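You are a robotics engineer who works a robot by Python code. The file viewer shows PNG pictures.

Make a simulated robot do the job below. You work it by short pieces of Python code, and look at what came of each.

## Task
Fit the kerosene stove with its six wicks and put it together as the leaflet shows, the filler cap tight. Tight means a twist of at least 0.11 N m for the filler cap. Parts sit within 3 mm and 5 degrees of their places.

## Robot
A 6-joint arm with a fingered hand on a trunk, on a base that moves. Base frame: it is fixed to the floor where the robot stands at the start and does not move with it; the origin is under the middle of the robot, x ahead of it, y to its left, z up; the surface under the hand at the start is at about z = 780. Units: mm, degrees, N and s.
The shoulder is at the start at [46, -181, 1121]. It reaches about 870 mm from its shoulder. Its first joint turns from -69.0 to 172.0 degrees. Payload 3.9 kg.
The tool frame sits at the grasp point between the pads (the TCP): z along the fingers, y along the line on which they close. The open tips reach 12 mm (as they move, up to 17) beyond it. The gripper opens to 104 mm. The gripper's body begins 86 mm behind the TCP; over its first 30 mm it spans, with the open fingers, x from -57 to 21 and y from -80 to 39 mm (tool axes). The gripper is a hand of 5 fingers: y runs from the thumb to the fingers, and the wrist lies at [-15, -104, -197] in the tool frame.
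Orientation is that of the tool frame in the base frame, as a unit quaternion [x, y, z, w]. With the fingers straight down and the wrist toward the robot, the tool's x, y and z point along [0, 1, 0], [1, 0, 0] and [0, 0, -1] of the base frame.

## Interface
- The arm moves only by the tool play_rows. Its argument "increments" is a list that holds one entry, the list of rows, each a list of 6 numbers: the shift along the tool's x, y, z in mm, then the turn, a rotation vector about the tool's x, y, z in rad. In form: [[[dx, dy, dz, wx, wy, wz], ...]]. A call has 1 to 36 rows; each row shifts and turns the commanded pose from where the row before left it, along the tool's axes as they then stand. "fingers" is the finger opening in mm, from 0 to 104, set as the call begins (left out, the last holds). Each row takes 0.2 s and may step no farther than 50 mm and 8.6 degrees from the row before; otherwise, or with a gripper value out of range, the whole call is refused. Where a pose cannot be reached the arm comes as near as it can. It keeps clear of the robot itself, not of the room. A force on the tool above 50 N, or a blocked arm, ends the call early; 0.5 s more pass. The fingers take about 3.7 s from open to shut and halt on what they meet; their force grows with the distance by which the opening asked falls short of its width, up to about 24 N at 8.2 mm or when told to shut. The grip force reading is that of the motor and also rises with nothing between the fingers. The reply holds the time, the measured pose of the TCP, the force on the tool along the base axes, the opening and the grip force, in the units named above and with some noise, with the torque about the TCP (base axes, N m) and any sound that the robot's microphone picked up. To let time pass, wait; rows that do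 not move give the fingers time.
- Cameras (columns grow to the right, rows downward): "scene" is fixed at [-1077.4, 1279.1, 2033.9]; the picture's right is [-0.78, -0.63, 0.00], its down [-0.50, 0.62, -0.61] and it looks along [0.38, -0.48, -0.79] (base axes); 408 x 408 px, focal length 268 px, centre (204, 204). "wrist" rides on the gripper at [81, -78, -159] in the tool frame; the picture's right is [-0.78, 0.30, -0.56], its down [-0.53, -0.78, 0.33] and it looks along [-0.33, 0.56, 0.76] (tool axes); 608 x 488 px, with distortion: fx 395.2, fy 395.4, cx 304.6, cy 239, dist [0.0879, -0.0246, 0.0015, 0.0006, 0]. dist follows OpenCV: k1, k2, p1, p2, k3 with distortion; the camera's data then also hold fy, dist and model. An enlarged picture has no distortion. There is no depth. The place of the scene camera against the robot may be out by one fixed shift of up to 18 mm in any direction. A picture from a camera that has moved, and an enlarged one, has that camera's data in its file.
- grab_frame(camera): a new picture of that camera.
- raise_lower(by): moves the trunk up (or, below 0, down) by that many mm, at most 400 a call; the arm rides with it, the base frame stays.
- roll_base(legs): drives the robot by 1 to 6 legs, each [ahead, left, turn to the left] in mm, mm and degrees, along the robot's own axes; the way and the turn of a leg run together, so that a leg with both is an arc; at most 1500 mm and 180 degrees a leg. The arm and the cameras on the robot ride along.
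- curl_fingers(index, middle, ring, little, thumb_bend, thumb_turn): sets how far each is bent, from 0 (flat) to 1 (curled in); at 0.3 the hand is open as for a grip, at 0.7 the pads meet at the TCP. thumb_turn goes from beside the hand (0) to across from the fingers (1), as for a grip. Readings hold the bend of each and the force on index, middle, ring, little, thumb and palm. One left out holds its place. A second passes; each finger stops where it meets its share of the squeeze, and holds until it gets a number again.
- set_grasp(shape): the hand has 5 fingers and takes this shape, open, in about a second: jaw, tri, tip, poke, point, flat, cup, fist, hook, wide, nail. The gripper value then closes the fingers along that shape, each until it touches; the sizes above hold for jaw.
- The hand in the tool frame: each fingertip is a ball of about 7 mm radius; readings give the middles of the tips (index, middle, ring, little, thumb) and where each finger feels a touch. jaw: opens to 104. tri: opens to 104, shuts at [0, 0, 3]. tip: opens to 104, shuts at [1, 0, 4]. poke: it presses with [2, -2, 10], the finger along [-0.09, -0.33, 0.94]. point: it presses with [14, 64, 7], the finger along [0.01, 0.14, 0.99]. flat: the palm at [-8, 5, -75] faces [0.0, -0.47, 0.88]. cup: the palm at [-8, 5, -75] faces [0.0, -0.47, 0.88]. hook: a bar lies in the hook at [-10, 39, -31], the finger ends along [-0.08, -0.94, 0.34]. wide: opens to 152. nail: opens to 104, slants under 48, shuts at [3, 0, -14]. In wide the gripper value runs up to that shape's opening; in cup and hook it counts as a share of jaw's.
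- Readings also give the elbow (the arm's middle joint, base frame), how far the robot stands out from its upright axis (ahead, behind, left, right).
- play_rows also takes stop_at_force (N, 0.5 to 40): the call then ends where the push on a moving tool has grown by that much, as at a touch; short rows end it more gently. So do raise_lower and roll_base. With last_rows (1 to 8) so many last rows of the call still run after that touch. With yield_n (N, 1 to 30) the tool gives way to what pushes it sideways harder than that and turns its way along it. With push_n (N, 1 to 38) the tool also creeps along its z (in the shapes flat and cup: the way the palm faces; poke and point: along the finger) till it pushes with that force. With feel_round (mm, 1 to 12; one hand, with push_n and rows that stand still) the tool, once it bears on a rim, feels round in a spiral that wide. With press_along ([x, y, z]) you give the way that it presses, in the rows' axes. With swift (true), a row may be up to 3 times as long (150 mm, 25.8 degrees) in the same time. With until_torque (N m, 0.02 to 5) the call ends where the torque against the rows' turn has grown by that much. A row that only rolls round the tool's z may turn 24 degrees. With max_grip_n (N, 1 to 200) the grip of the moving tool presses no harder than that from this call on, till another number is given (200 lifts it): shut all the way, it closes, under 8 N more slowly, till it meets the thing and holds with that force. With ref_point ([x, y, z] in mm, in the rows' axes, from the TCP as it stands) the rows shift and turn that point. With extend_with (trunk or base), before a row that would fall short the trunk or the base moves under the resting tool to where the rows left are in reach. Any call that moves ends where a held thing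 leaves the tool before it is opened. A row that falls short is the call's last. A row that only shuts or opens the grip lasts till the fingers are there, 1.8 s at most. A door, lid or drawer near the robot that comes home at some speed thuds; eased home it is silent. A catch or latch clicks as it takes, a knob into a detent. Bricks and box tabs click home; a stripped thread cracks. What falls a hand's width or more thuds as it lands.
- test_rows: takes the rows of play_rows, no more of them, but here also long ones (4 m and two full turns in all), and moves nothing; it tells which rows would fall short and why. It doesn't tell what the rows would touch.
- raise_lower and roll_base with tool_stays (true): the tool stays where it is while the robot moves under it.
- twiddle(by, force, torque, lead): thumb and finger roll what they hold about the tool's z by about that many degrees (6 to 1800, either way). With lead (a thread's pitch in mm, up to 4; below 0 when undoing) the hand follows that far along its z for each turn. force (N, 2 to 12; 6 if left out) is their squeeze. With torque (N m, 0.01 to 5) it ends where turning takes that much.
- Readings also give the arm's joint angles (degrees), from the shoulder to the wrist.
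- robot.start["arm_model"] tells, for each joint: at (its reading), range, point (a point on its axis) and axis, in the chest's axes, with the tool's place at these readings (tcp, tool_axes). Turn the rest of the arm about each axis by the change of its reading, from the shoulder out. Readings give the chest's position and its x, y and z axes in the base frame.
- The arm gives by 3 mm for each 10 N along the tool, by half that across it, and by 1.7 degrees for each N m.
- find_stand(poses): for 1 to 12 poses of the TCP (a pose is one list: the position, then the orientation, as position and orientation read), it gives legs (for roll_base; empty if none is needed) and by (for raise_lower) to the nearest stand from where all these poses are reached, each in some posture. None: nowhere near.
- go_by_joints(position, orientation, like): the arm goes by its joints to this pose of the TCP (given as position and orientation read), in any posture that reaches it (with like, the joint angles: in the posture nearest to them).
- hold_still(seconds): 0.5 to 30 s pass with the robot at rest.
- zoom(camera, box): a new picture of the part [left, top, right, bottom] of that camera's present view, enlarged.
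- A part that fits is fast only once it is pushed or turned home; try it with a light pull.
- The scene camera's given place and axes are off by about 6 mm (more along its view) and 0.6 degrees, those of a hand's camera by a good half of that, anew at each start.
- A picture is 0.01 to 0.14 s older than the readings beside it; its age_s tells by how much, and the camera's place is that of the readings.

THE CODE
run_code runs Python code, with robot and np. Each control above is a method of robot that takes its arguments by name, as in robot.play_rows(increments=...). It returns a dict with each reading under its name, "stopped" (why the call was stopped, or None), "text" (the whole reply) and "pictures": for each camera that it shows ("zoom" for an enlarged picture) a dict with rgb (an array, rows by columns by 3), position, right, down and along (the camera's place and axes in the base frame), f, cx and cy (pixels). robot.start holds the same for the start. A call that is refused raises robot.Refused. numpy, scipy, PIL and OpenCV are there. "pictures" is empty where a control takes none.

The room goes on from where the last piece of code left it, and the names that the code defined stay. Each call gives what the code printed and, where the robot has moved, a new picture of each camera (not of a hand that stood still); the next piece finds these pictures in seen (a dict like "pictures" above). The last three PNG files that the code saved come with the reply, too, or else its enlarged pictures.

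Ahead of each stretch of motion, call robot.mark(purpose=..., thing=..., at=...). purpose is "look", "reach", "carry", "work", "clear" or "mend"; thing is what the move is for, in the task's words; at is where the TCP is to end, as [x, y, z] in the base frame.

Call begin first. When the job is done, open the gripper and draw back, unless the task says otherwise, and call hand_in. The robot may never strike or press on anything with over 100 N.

Request:
begin()

```text
The code runs in /workdir/runs/start0.
t: 0.0
position: [596.4, -134.5, 1005.6]
orientation: [0.707, 0.707, 0.0, -0.001]
force: [-0.6, -0.9, -0.1]
torque: [-0.02, 0.02, 0.01]
finger_gap: 103.4
grasp_force: 0.1
shape: jaw
bend: [0.3, 0.3, 0.3, 0.3, 0.3, 0.97]
finger forces: [0.0, 0.0, 0.0, 0.0, 0.0, 0.0]
fingertips: [[6.5, 57.8, 2.8], [-11.4, 59.8, 4.0], [-28.3, 59.0, 0.1], [-42.7, 56.5, -19.4], [0.4, -58.7, 1.8]]
joint angles: [61.1, -17.4, 0.0, 97.6, -18.3, -113.5, -2.5]
elbow: [315.4, -81.2, 955.0]
trunk travel left (down, up): [-231.0, 227.0]
robot x, y, heading: [-0.1, 1.1, 0.1]
stands out: [672.0, 284.0, 284.0, 284.0]
chest position: [8.1, -2.1, 1125.8]
chest axes: [[0.9906, 0.0002, -0.1372], [0.0, 1.0, 0.0013], [0.1372, -0.0013, 0.9905]]
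at 0 s; pictures: scene, wrist
```

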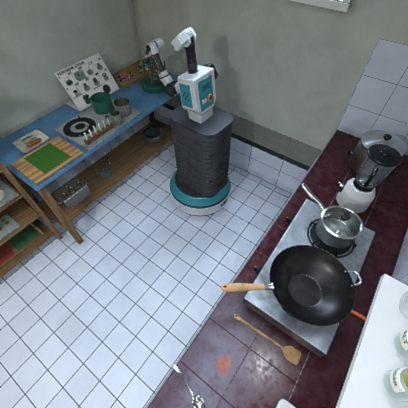

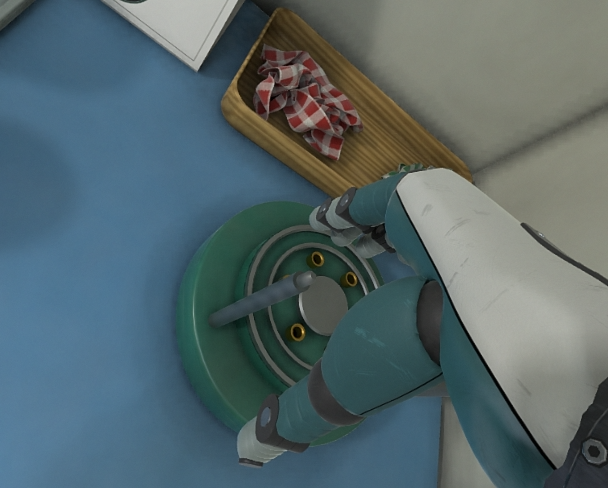

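```python
from PIL import Image
import json
print({k:(v if k!='pictures' else None) for k,v in robot.start.items()})
for k,p in robot.start['pictures'].items():
    print(k,{a:b for a,b in p.items() if a!='rgb'})
def save(p,name):
    Image.fromarray(p['rgb']).save(name)
z1=robot.zoom(camera='scene',box=[45,45,125,125])['pictures']['zoom']; save(z1,'z1.png')
z2=robot.zoom(camera='scene',box=[55,82,140,167])['pictures']['zoom']; save(z2,'z2.png')
z3=robot.zoom(camera='scene',box=[110,30,190,110])['pictures']['zoom']; save(z3,'z3.png')
print(z1['rgb'].shape)
```

```text
{'stopped': None, 'text': 't: 0.0\nposition: [596.4, -134.5, 1005.6]\norientation: [0.707, 0.707, 0.0, -0.001]\nforce: [-0.6, -0.9, -0.1]\ntorque: [-0.02, 0.02, 0.01]\nfinger_gap: 103.4\ngrasp_force: 0.1\nshape: jaw\nbend: [0.3, 0.3, 0.3, 0.3, 0.3, 0.97]\nfinger forces: [0.0, 0.0, 0.0, 0.0, 0.0, 0.0]\nfingertips: [[6.5, 57.8, 2.8], [-11.4, 59.8, 4.0], [-28.3, 59.0, 0.1], [-42.7, 56.5, -19.4], [0.4, -58.7, 1.8]]\njoint angles: [61.1, -17.4, 0.0, 97.6, -18.3, -113.5, -2.5]\nelbow: [315.4, -81.2, 955.0]\ntrunk travel left (down, up): [-231.0, 227.0]\nrobot x, y, heading: [-0.1, 1.1, 0.1]\nstands out: [672.0, 284.0, 284.0, 284.0]\nchest position: [8.1, -2.1, 1125.8]\nchest axes: [[0.9906, 0.0002, -0.1372], [0.0, 1.0, 0.0013], [0.1372, -0.0013, 0.9905]]', 't': 0.0, 'position': [596.4, -134.5, 1005.6], 'orientation': [0.707, 0.707, 0.0, -0.001], 'force': [-0.6, -0.9, -0.1], 'torque': [-0.02, 0.02, 0.01], 'finger_gap': 103.4, 'grasp_force': 0.1, 'shape': 'jaw', 'bend': [0.3, 0.3, 0.3, 0.3, 0.3, 0.97], 'finger forces': [0.0, 0.0, 0.0, 0.0, 0.0, 0.0], 'fingertips': [[6.5, 57.8, 2.8], [-11.4, 59.8, 4.0], [-28.3, 59.0, 0.1], [-42.7, 56.5, -19.4], [0.4, -58.7, 1.8]], 'joint angles': [61.1, -17.4, 0.0, 97.6, -18.3, -113.5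, -2.5], 'elbow': [315.4, -81.2, 955.0], 'trunk travel left (down, up)': [-231.0, 227.0], 'robot x, y, heading': [-0.1, 1.1, 0.1], 'stands out': [672.0, 284.0, 284.0, 284.0], 'chest position': [8.1, -2.1, 1125.8], 'chest axes': [[0.9906, 0.0002, -0.1372], [0.0, 1.0, 0.0013], [0.1372, -0.0013, 0.9905]], 'pictures': None, 'arm_model': {'at': [61.15, -17.42, 0.0, 97.55, -18.27, -113.53, -2.46], 'range': [[-66.0, 170.0], [-23.0, 147.0], [0.0, 0.0], [2.0, 144.0], [-164.0, 164.0], [-115.0, 115.0], [-172.0, 172.0]], 'point': [[37.1, -110.1, 0.9], [37.1, -179.8, 1.0], [120.2, -150.2, -44.5], [328.4, -81.0, -124.6], [390.6, -75.8, -44.6], [464.1, -145.4, 145.2], [503.0, -145.5, 106.3]], 'axis': [[-0.0002, -1.0, 0.0013], [-0.4804, -0.0011, -0.8771], [0.0, 0.0, 0.0], [0.2624, -0.9544, -0.1425], [0.3662, -0.0382, 0.9297], [-0.0307, -0.9991, -0.029], [0.7065, -0.0012, -0.7077]], 'slides': [False, False, False, False, False, False, False], 'tcp': [594.9, -130.7, -35.7], 'tool_axes': [[0.0003, 1.0, -0.0014], [0.9904, -0.0001, 0.1384], [0.1384, -0.0015, -0.9904]]}}
scene {'position': array([-1077.4,  1279.1,  2033.9]), 'right': array([-0.7788, -0.6273,  0.    ]), 'down': array([-0.4969,  0.6169, -0.6103]), 'along': array([ 0.3828, -0.4753, -0.7922]), 'f': 268.4, 'cx': 204.0, 'cy': 204.0, 'age_s': 0.135}
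wrist {'position': array([ 518.2,  -51.4, 1163.1]), 'right': array([ 0.2961, -0.7768,  0.5557]), 'down': array([-0.7774, -0.5341, -0.3324]), 'along': array([ 0.555 , -0.3335, -0.762 ]), 'f': 395.2, 'cx': 304.6, 'cy': 239.0, 'fy': 395.4, 'dist': array([ 0.0879, -0.0246,  0.0015,  0.0006,  0.    ]), 'model': 'radial', 'age_s': 0.107}
(408, 408, 3)
at 0 s; pictures: z1.png, z2.png, z3.png
```

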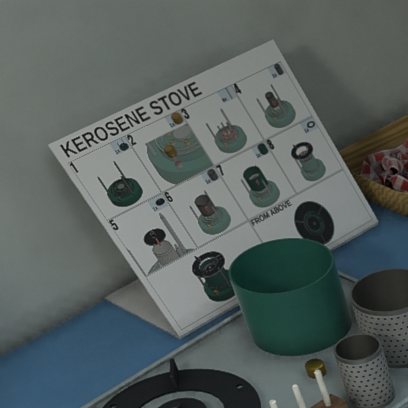

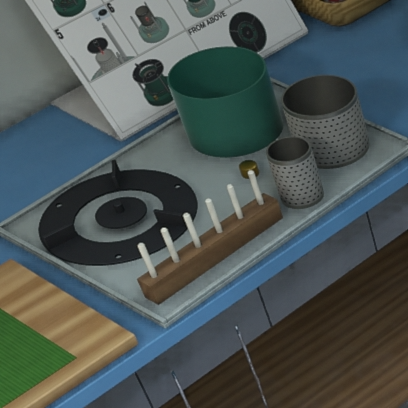

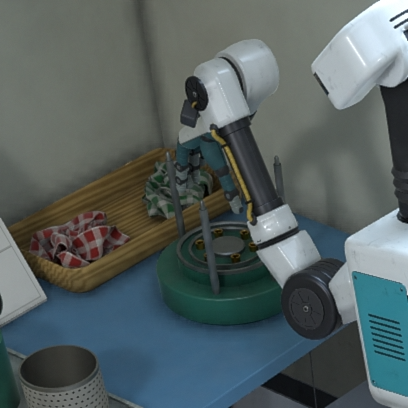

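```python
def zoom(cam,box,name,up=2):
    p=robot.zoom(camera=cam,box=box)['pictures']['zoom']
    im=Image.fromarray(p['rgb'])
    if up!=1: im=im.resize((int(im.width*up),int(im.height*up)),Image.LANCZOS)
    im.save(name)
    return p
a=zoom('scene',[55,58,89,92],'z1.png',2.5)
b=zoom('scene',[78,52,112,86],'z2.png',2.5)
c=zoom('scene',[65,78,99,112],'z3.png',2.5)
print({k:v for k,v in a.items() if k!='rgb'})
```

```text
{'position': array([-1077.4,  1279.1,  2033.9]), 'right': array([-0.7788, -0.6273,  0.    ]), 'down': array([-0.4969,  0.6169, -0.6103]), 'along': array([ 0.3828, -0.4753, -0.7922]), 'f': 3220.7, 'cx': 1788.0, 'cy': 1752.0, 'age_s': 0.135}
at 0 s; pictures: z1.png, z2.png, z3.png
```

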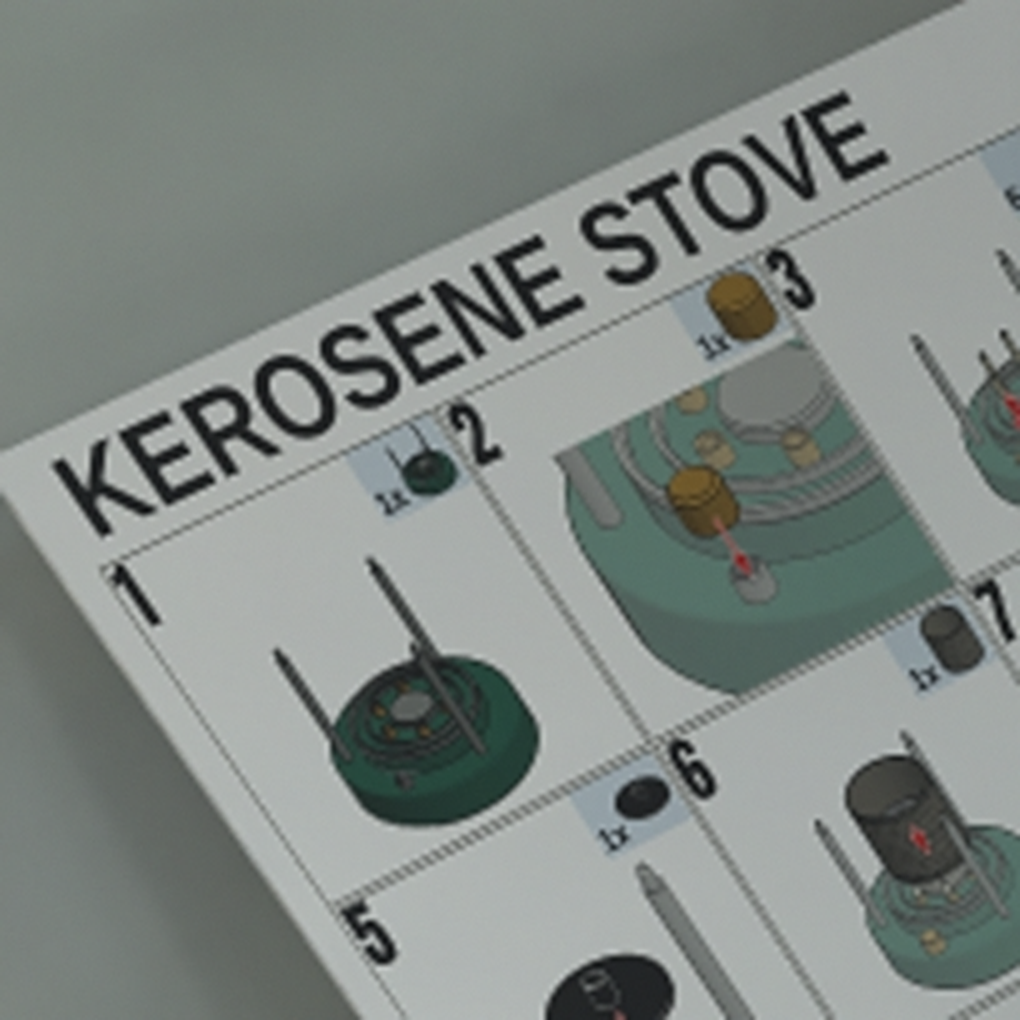

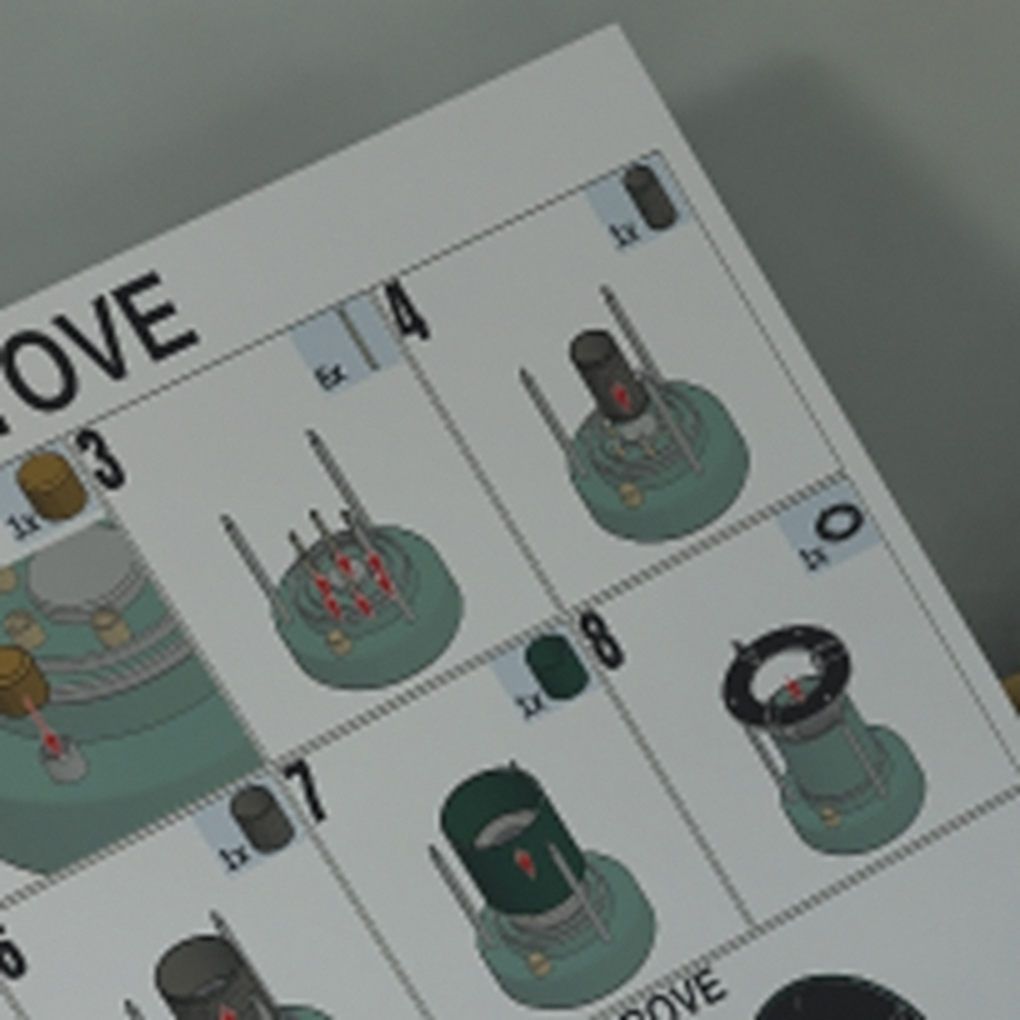

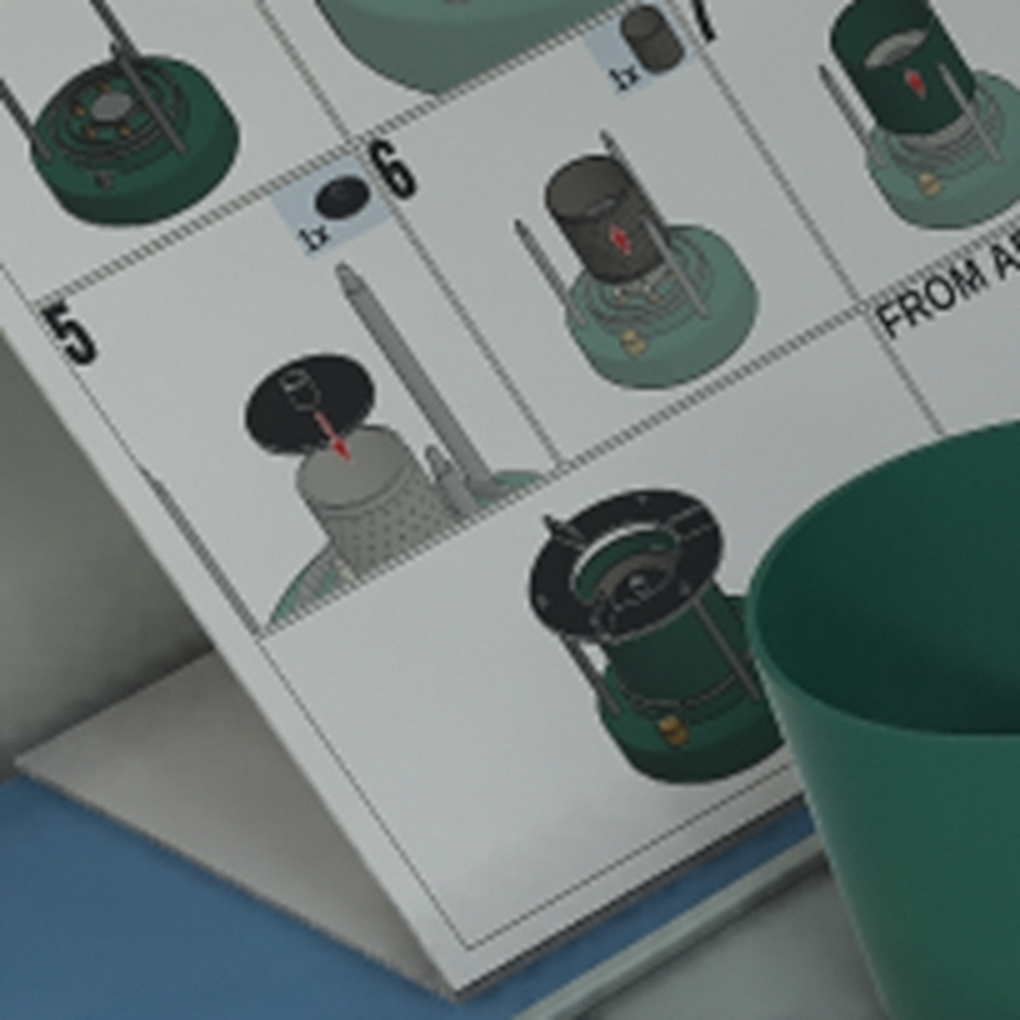

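```python
pa=zoom('scene',[88,88,136,136],'z1.png',2.5)
pb=zoom('scene',[58,108,106,156],'z2.png',2.5)
pc=zoom('scene',[135,55,177,97],'z3.png',2.5)
```

```text
at 0 s; pictures: z1.png, z2.png, z3.png
```

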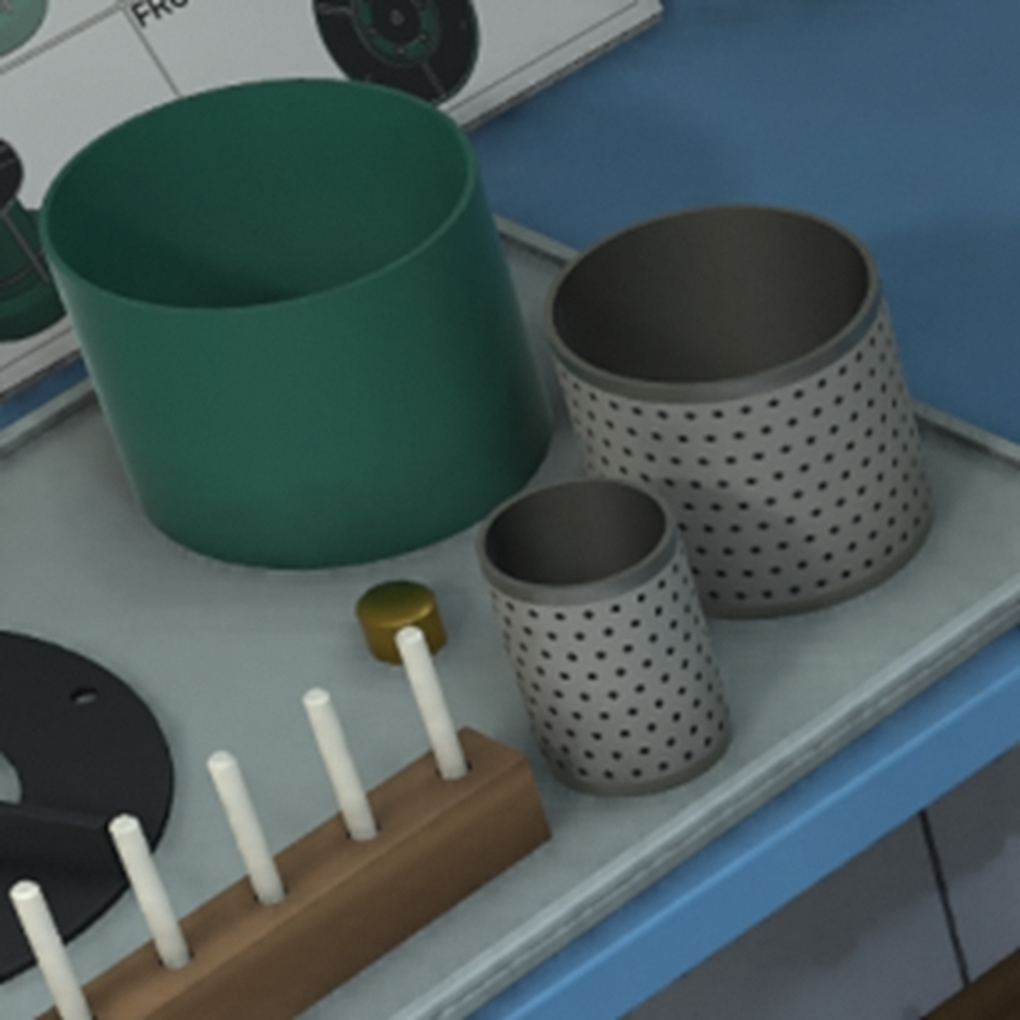

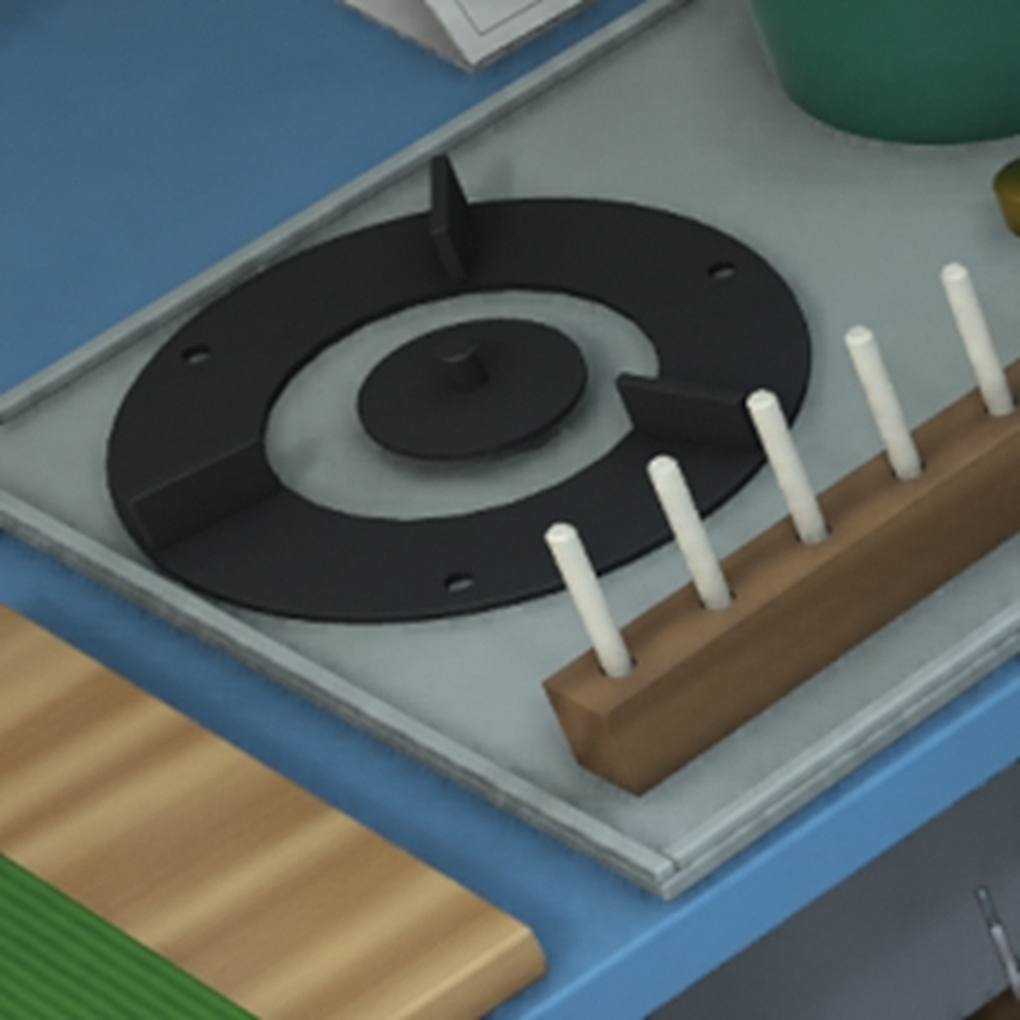

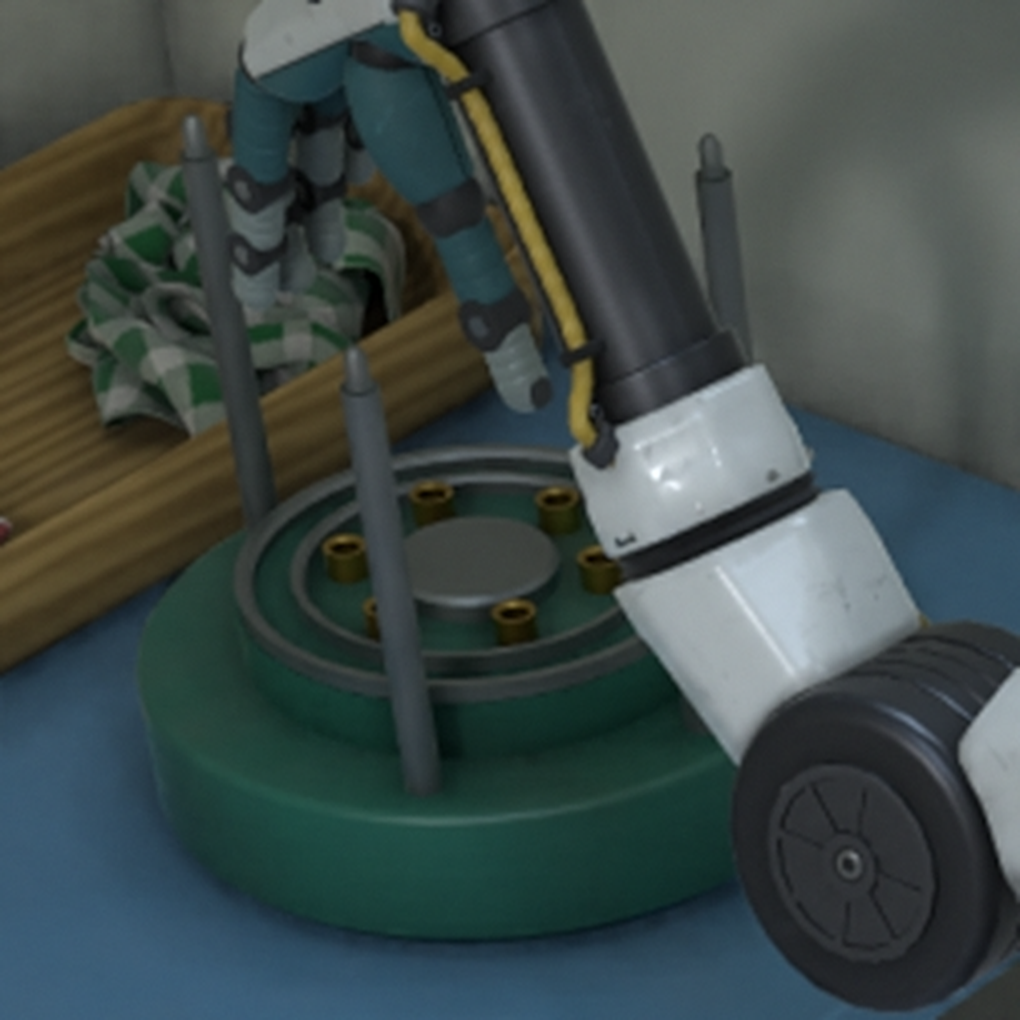

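```python
pw0=zoom('wrist',[160,190,420,450],'z1.png',2)
pw1=zoom('wrist',[260,230,380,350],'z2.png',2)
pd=zoom('scene',[94,78,118,102],'z3.png',2)
print(pw0['rgb'].shape,{k:v for k,v in pw0.items() if k!='rgb'})
print(pw1['rgb'].shape,{k:v for k,v in pw1.items() if k!='rgb'})
```

```text
(486, 608, 3) {'position': array([ 518.2,  -51.4, 1163.1]), 'right': array([ 0.2961, -0.7768,  0.5557]), 'down': array([-0.7774, -0.5341, -0.3324]), 'along': array([ 0.555 , -0.3335, -0.762 ]), 'f': 754.4, 'cx': 331.1, 'cy': 93.3, 'age_s': 0.107}
(486, 608, 3) {'position': array([ 518.2,  -51.4, 1163.1]), 'right': array([ 0.2961, -0.7768,  0.5557]), 'down': array([-0.7774, -0.5341, -0.3324]), 'along': array([ 0.555 , -0.3335, -0.762 ]), 'f': 1615.4, 'cx': 241.3, 'cy': 36.6, 'age_s': 0.107}
at 0 s; pictures: z1.png, z2.png, z3.png
```

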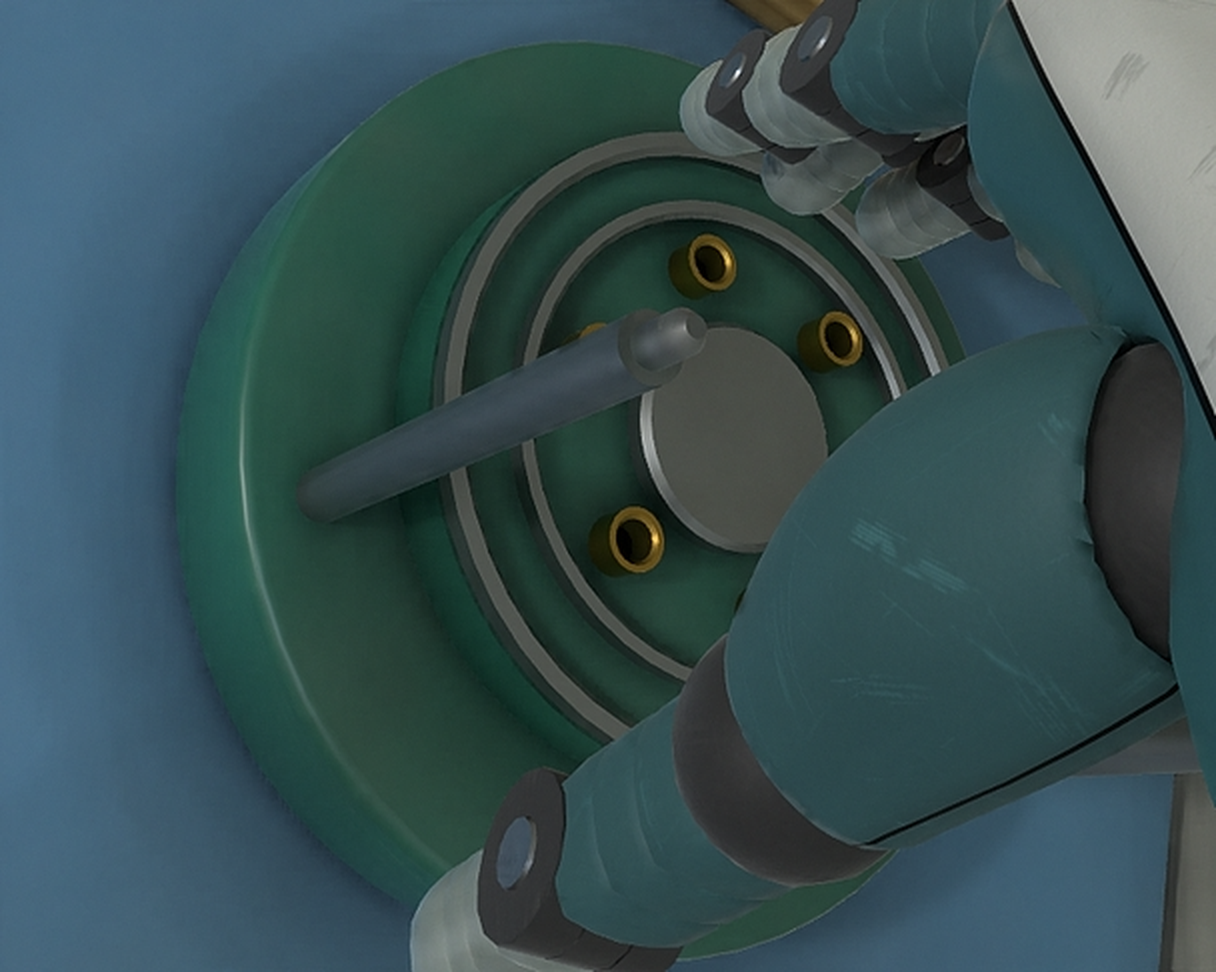

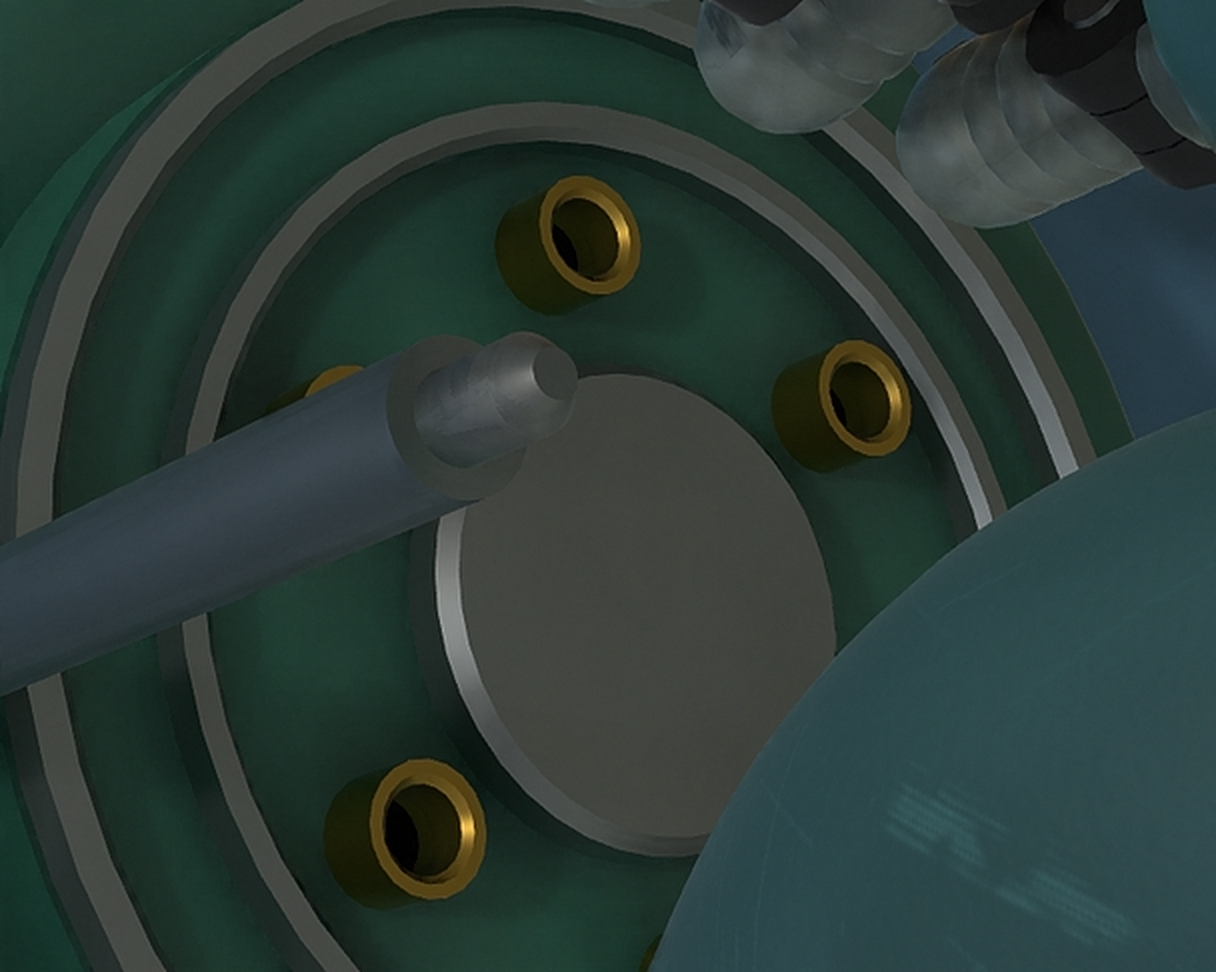

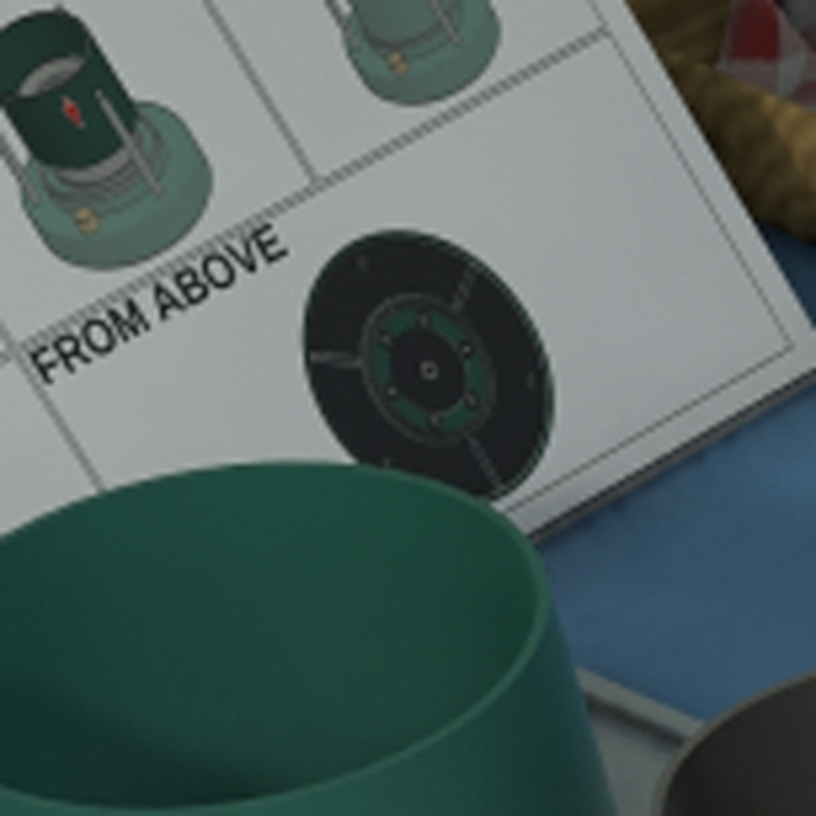

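```python
from scipy.spatial.transform import Rotation as Rot
from scipy.optimize import least_squares
import cv2
def ray(p,u,v,up=1):
    u=u/up; v=v/up
    if 'dist' in p:
        K=np.array([[p['f'],0,p['cx']],[0,p['fy'],p['cy']],[0,0,1]])
        x,y=cv2.undistortPoints(np.array([[[u,v]]],float),K,np.array(p['dist']))[0,0]
    else:
        x=(u-p['cx'])/p['f']; y=(v-p['cy'])/p['f']
    d=np.array(p['along'])+x*np.array(p['right'])+y*np.array(p['down'])
    return np.array(p['position'],float),d/np.linalg.norm(d)
def atz(r,z):
    o,d=r; return o+d*(z-o[2])/d[2]
def tri(*rs):
    A=np.zeros((3,3));b=np.zeros(3)
    for o,d in rs:
        M=np.eye(3)-np.outer(d,d);A+=M;b+=M@o
    x=np.linalg.solve(A,b)
    return x,[float(np.linalg.norm(np.cross(x-o,d))) for o,d in rs]
def proj(p,X,up=1):
    X=np.atleast_2d(X)-p['position']
    x=X@p['right']/(X@p['along']); y=X@p['down']/(X@p['along'])
    if 'dist' in p:
        k1,k2,p1,p2,k3=p['dist']; r2=x*x+y*y; f=1+k1*r2+k2*r2*r2
        x,y=x*f+2*p1*x*y+p2*(r2+2*x*x), y*f+p1*(r2+2*y*y)+2*p2*x*y
    return np.c_[x*p['f']+p['cx'],y*p.get('fy',p['f'])+p['cy']]*up
np.set_printoptions(precision=1,suppress=True,linewidth=150)
for n,s,w in [('post',(353,347),(553,372)),('F',(344,545),(590,235)),('A',(432,492),(865,398)),('D',(514,611),(428,829)),('disc',(476,557),(646,605))]:
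    print(n,tri(ray(pc,*s,2.5),ray(pw1,*w,2)))
print('postbase',tri(ray(pc,422,785,2.5),ray(pw0,322,494,2)))
for n,p,uv in [('cap',pa,(408,645)),('inner',pa,(635,735)),('outer',pa,(765,510)),('green',pa,(345,455)),('lid',pb,(478,410)),('ring',pb,(460,405)),('blockc',pb,(640,795)),('blockc2',pa,(551,835)),('tray',pb,(665,895))]:
    print(n,atz(ray(p,*uv,2.5),783))
```

```text
post (array([ 631.3, -143.3,  983.2]), [0.357589836314902, 0.35758983631503044])
F (array([ 727.4, -204.7,  861. ]), [0.24482533942993792, 0.24482533942989307])
A (array([ 729.5, -249.7,  861.6]), [0.3946279946553919, 0.3946279946556126])
D (array([ 649.5, -210.9,  859.7]), [0.454267297689594, 0.4542672976895505])
disc (array([ 688.2, -229.8,  858.9]), [0.8526547706333547, 0.8526547706332935])
postbase (array([ 633.5, -144.5,  829.7]), [0.19084090713359705, 0.1908409071335319])
cap [644.2 345.5 783. ]
inner [536.9 328.9 783. ]
outer [607.5 206.7 783. ]
green [759.4 283.  783. ]
lid [710.9 544.2 783. ]
ring [718.4 546.5 783. ]
blockc [493.5 635.4 783. ]
blockc2 [514.5 386.  783. ]
tray [445.7 660.7 783. ]
at 0 s; pictures: none, as the robot has not moved
```

```python
pe=zoom('scene',[100,20,300,220],'z1.png',2.5)
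pf=zoom('scene',[0,70,190,260],'z2.png',2.5)
pg=zoom('scene',[130,20,210,100],'z3.png',2.5)
```

```text
at 0 s; pictures: z1.png, z2.png, z3.png
```

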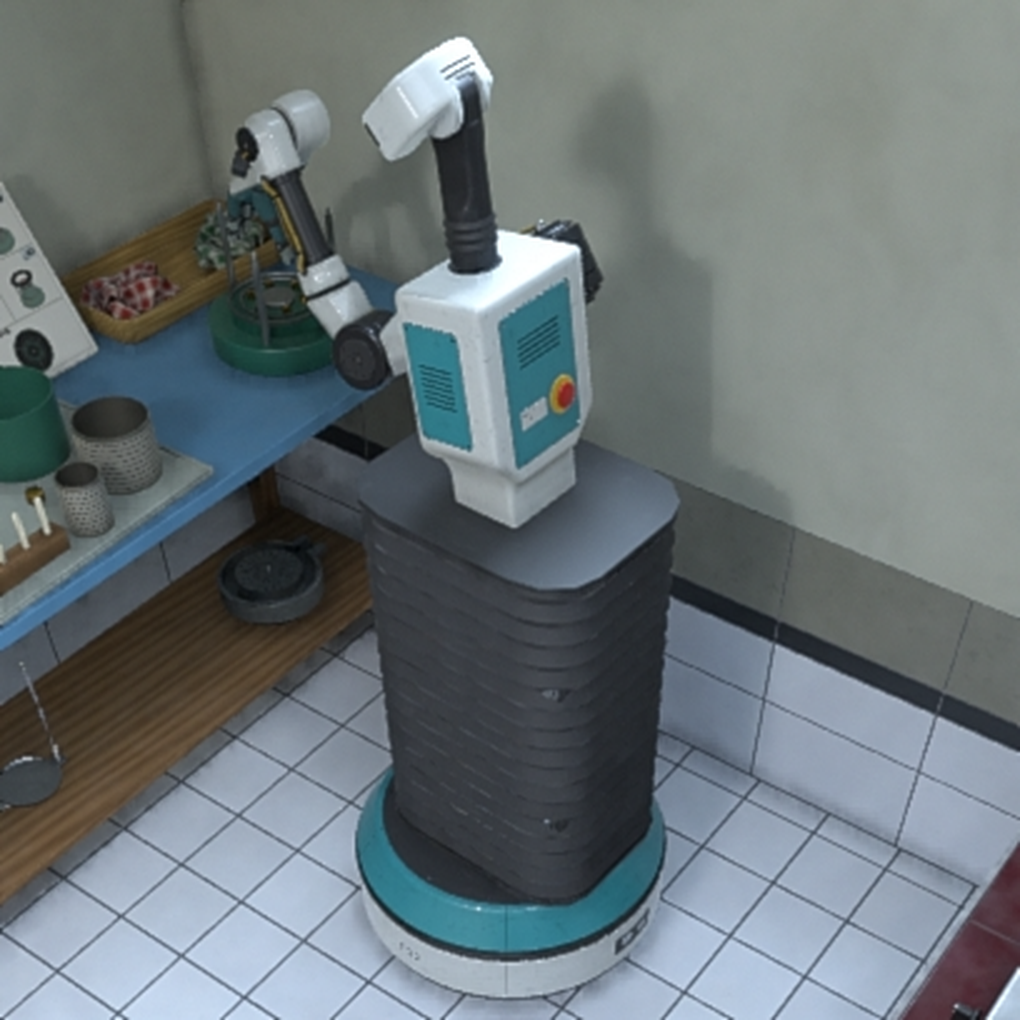

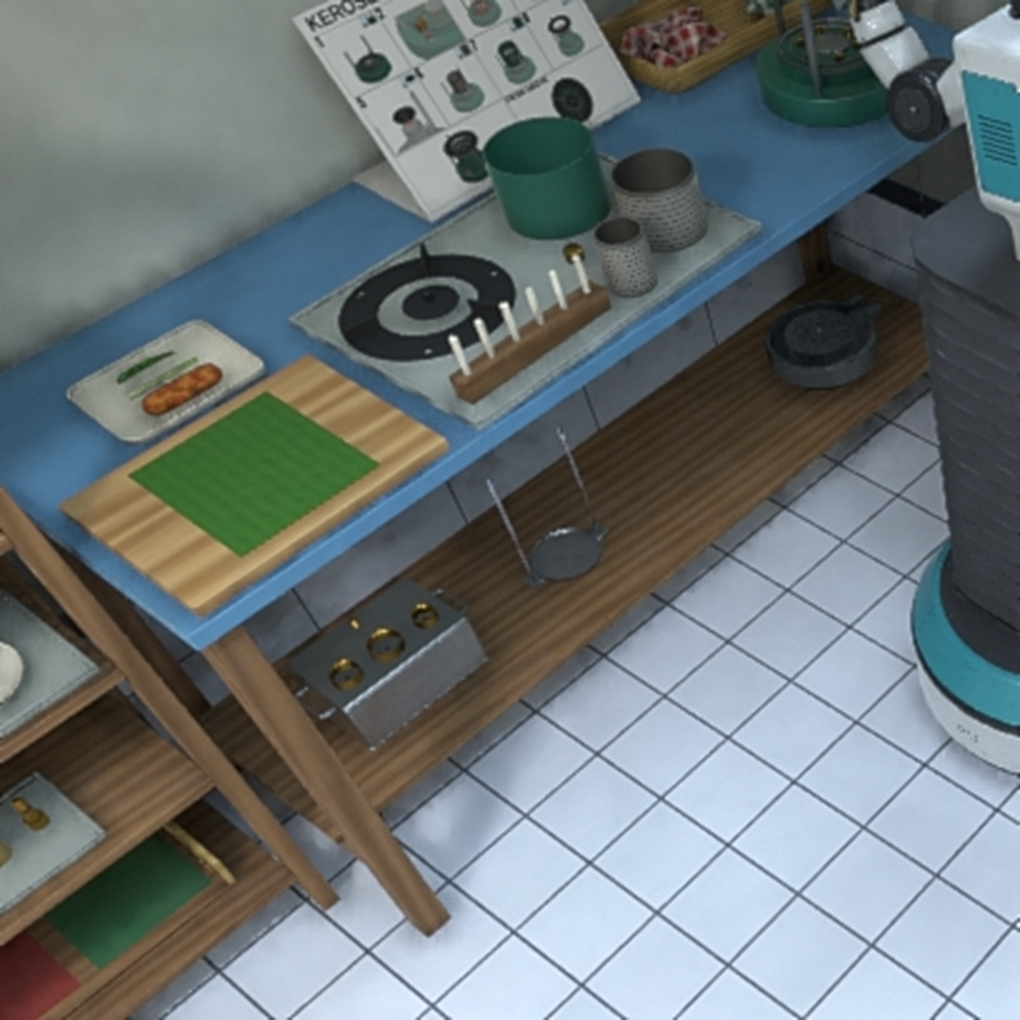

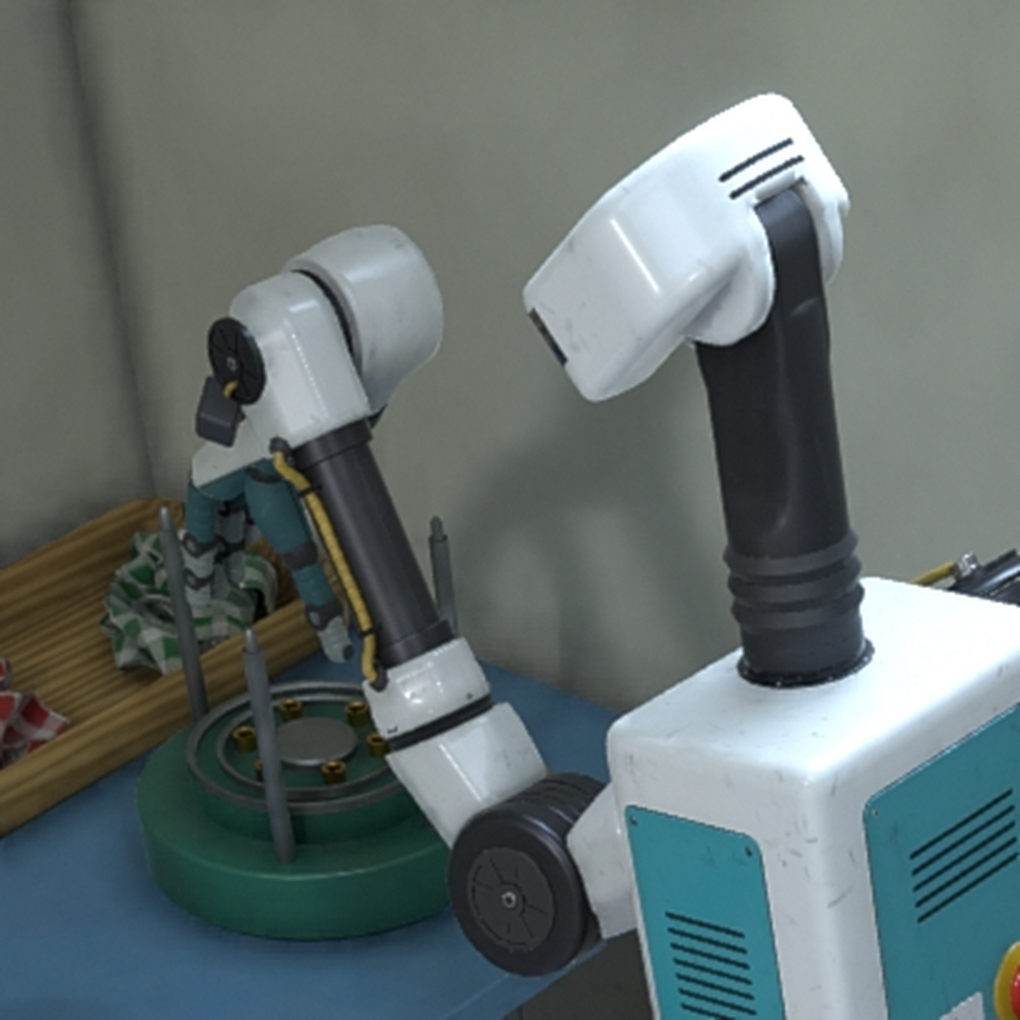

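```python
print('table edge',atz(ray(pf,195,632,2.5),780),atz(ray(pf,880,165,2.5),780),'wall side',atz(ray(pg,560,690,2.5),780))
print('wall floor',atz(ray(pe,750,775,2.5),0),atz(ray(pe,950,875,2.5),0),'leg',atz(ray(pf,430,935,2.5),0),atz(ray(pf,450,915,2.5),0))
print('leaflet',atz(ray(pf,430,220,2.5),780),atz(ray(pf,640,100,2.5),780))
AM=robot.start['arm_model']
at0=np.array(AM['at']); rng=np.array(AM['range']); JP=np.array(AM['point']); JA=np.array(AM['axis'])
JI=[0,1,3,4,5,6]
def rodr(a,t):
    a=a/np.linalg.norm(a);K=np.array([[0,-a[2],a[1]],[a[2],0,-a[0]],[-a[1],a[0],0]])
    return np.eye(3)+np.sin(t)*K+(1-np.cos(t))*K@K
def fk(q):
    R=np.eye(3);t=np.zeros(3);pts=[]
    for k,i in enumerate(JI):
        pts.append(R@JP[i]+t)
        Ri=rodr(JA[i],np.radians(q[k]-at0[i])); ti=JP[i]-Ri@JP[i]
        t=R@ti+t;R=R@Ri
    return R@np.array(AM['tcp'])+t, R@np.array(AM['tool_axes']).T, np.array(pts)
def Rdown(yaw,tilt=0,roll=0):
    # yaw: heading of tool y (deg); tilt about tool x
    R0=np.array([[0,1,0],[1,0,0],[0,0,-1.]]).T
    return Rot.from_euler('z',yaw,degrees=True).as_matrix()@R0@Rot.from_euler('xy',[tilt,roll],degrees=True).as_matrix()
def ik(P,R,cp,cR,q0=None):
    Pc=cR.T@(np.array(P)-cp);Rc=cR.T@R
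    if q0 is None:q0=np.array([50,0,70,0,-80,0.])
    def f(q):
        p,r,_=fk(q);return np.r_[p-Pc,200*Rot.from_matrix(Rc.T@r).as_rotvec()]
    lo,hi=rng[JI,0],rng[JI,1]
    s=least_squares(f,np.clip(q0,lo+.01,hi-.01),bounds=(lo,hi),max_nfev=40)
    return s.x,np.linalg.norm(s.fun),(cR@fk(s.x)[2].T).T+cp
st=robot.start
cp0=np.array(st['chest position']);cR0=np.array(st['chest axes']).T
print(ik(st['position'],Rdown(0),cp0,cR0))
def pose(P,R): return [float(x) for x in P]+[float(x) for x in Rot.from_matrix(R).as_quat()]
r=robot.find_stand(poses=[pose([734,-230,875],Rdown(-25)),pose([689,-230,1110],Rdown(-25)),pose([589,-236,845],Rdown(-15)),pose([510,620,860],Rdown(50)),pose([644,345,795],Rdown(30))])
print(r['text'])
r=robot.find_stand(poses=[pose([734,-230,875],Rdown(-30)),pose([689,-230,1110],Rdown(-30)),pose([589,-236,845],Rdown(-15)),pose([510,620,860],Rdown(50)),pose([644,345,795],Rdown(30)),pose([711,544,800],Rdown(35))])
print(r['text'])
```

```text
table edge [ 416.  1078.7  780. ] [ 475.4 -113.1  780. ] wall side [ 715.8 -496.4  780. ]
wall floor [-180.3 -557.7    0. ] [-632.3 -574.5    0. ] leg [ 460.2 1064.4    0. ] [ 466.  1022.2    0. ]
leaflet [897.4 416.7 780. ] [916.2  -4.  780. ]
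(array([  61.1,  -16.9,   96.8,  -17.6, -112.9,   -2.1]), np.float64(1.6718214208762784e-13), array([[  45. , -112.2, 1121.5],
       [  45. , -181.9, 1121.5],
       [ 316.9,  -86. ,  956.4],
       [ 390.5,  -80.7, 1026.1],
       [ 492. , -149.5, 1202.8],
       [ 525.1, -149.5, 1158.9]]))
legs: None
by: None
legs: None
by: None
at 0 s; pictures: scene, wrist
```

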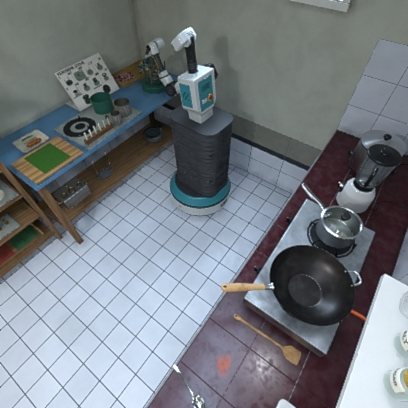

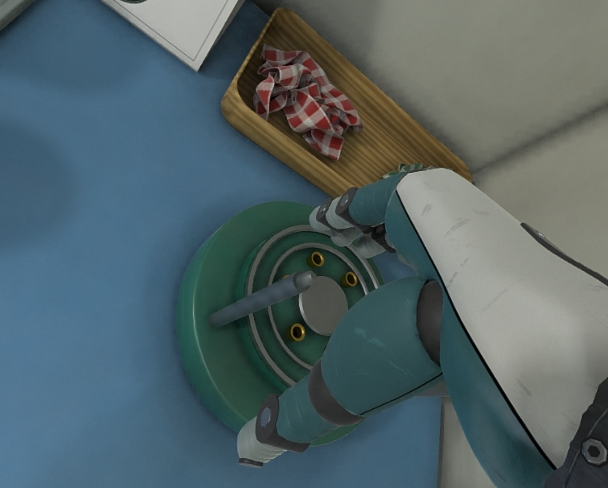

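```python
import time
def chest_at(x,y,h,dz):
    Rz=Rot.from_euler('z',h,degrees=True).as_matrix()
    return Rz@cp0+np.array([x,y,dz]),Rz@cR0
T=[('tubeF',[734,-230,875],-10),('high',[689,-230,1110],-10),('fill',[589,-236,845],0),('wick6',[510,615,860],50),('wick1',[525,405,860],40),('wick1h',[525,405,1000],40),('cap',[644,345,795],30),('lid',[711,544,800],40),('green',[759,283,880],20),('mid',[620,100,1050],10)]
def evalstand(x,y,h,dz,T=T,verbose=True):
    cp,cR=chest_at(x,y,h,dz);m=[]
    for n,P,yaw in T:
        q,e,pts=ik(P,Rdown(yaw),cp,cR)
        mg=min((q-rng[JI,0]).min(),(rng[JI,1]-q).min())
        m.append(mg if e<1 else -e)
        if verbose:print(n,q,round(e,1),'elbow',pts[2])
    return np.array(m)
t0=time.time()
for x,y,h in [(100,200,50),(100,250,50),(80,200,65),(60,180,75),(120,250,40),(100,160,65),(40,200,60)]:
    for dz in [50,130,200]:
        print(x,y,h,dz,evalstand(x,y,h,dz,verbose=False))
print(time.time()-t0)
```

```text
100 200 50 50 [ -92.2  -90.5 -204.7  -33.1    3.8  -24.    24.7   23.    28.7 -147.1]
100 200 50 130 [ -77.7 -307.7 -144.6  -23.2    6.9    2.6   35.7   23.    38.2 -115.5]
100 200 50 200 [ -42.1 -262.9  -68.8   -9.5   10.     4.1   33.6   23.1   47.7  -93.3]
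100 250 50 50 [ -66.  -355.3 -206.   -26.4    4.8  -35.4   18.7   27.9   -8.5 -175.8]
100 250 50 130 [ -55.9 -306.5  -81.   -16.8   12.9   -3.8   30.4   27.3   33.9 -145.6]
100 250 50 200 [ -22.7  -89.9  -48.6   -3.6   17.1    5.6   40.9   26.7   43.7 -122.2]
80 200 65 50 [ -75.5 -416.2 -217.7   14.6    2.   -54.8  -14.3   39.2  -66.1 -214.4]
80 200 65 130 [ -55.  -318.9 -159.8   15.6   12.1  -12.1   30.8   43.8  -39.4 -176.8]
80 200 65 200 [ -30.3 -273.9  -56.9   16.6   23.2    3.1   43.8   40.9   30.8 -145.2]
60 180 75 50 [ -52.  -442.2 -221.7   20.2  -24.4  -50.6  -56.1   44.4 -107.6 -237.1]
60 180 75 130 [ -42.5 -149.8 -164.8   32.5   11.3  -38.7  -10.1   55.9  -80.1 -194.2]
60 180 75 200 [ -20.9 -106.8  -50.1   31.2   23.   -21.9   39.7   52.4  -34.8 -165. ]
120 250 40 50 [ -82.2  -86.9 -196.1  -82.6  -20.6  -54.6   23.    12.8   22.2  -95.8]
120 250 40 130 [ -62.2 -102.3  -90.7  -72.5  -12.1  -23.6   27.    13.9   34.6  -98.3]
120 250 40 200 [ -26.8 -105.8  -53.6  -59.5    0.   -19.8   26.2   15.1   45.5  -82.4]
100 160 65 50 [-100.1 -382.9 -219.3    9.4    8.   -38.9   19.2   39.3  -44.1 -187.8]
100 160 65 130 [ -82.3 -325.7 -161.6   10.8   16.5   -5.    31.6   38.1  -18.  -155.3]
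100 160 65 200 [ -56.3 -280.3 -107.4   12.3   25.6    8.8   44.6   36.1   42.4 -123.5]
40 200 60 50 [ -52.8 -175.3 -206.1   14.7    9.8   -8.1   27.1   41.8  -22.8 -198. ]
40 200 60 130 [ -43.  -125.5  -79.1   15.5   19.     4.5   38.9   39.6   44.6 -168. ]
40 200 60 200 [ -13.1 -102.2  -48.2   16.4   29.4   10.8   51.8   37.6   54.8 -145.4]
5.502316474914551
at 0 s; pictures: none, as the robot has not moved
```

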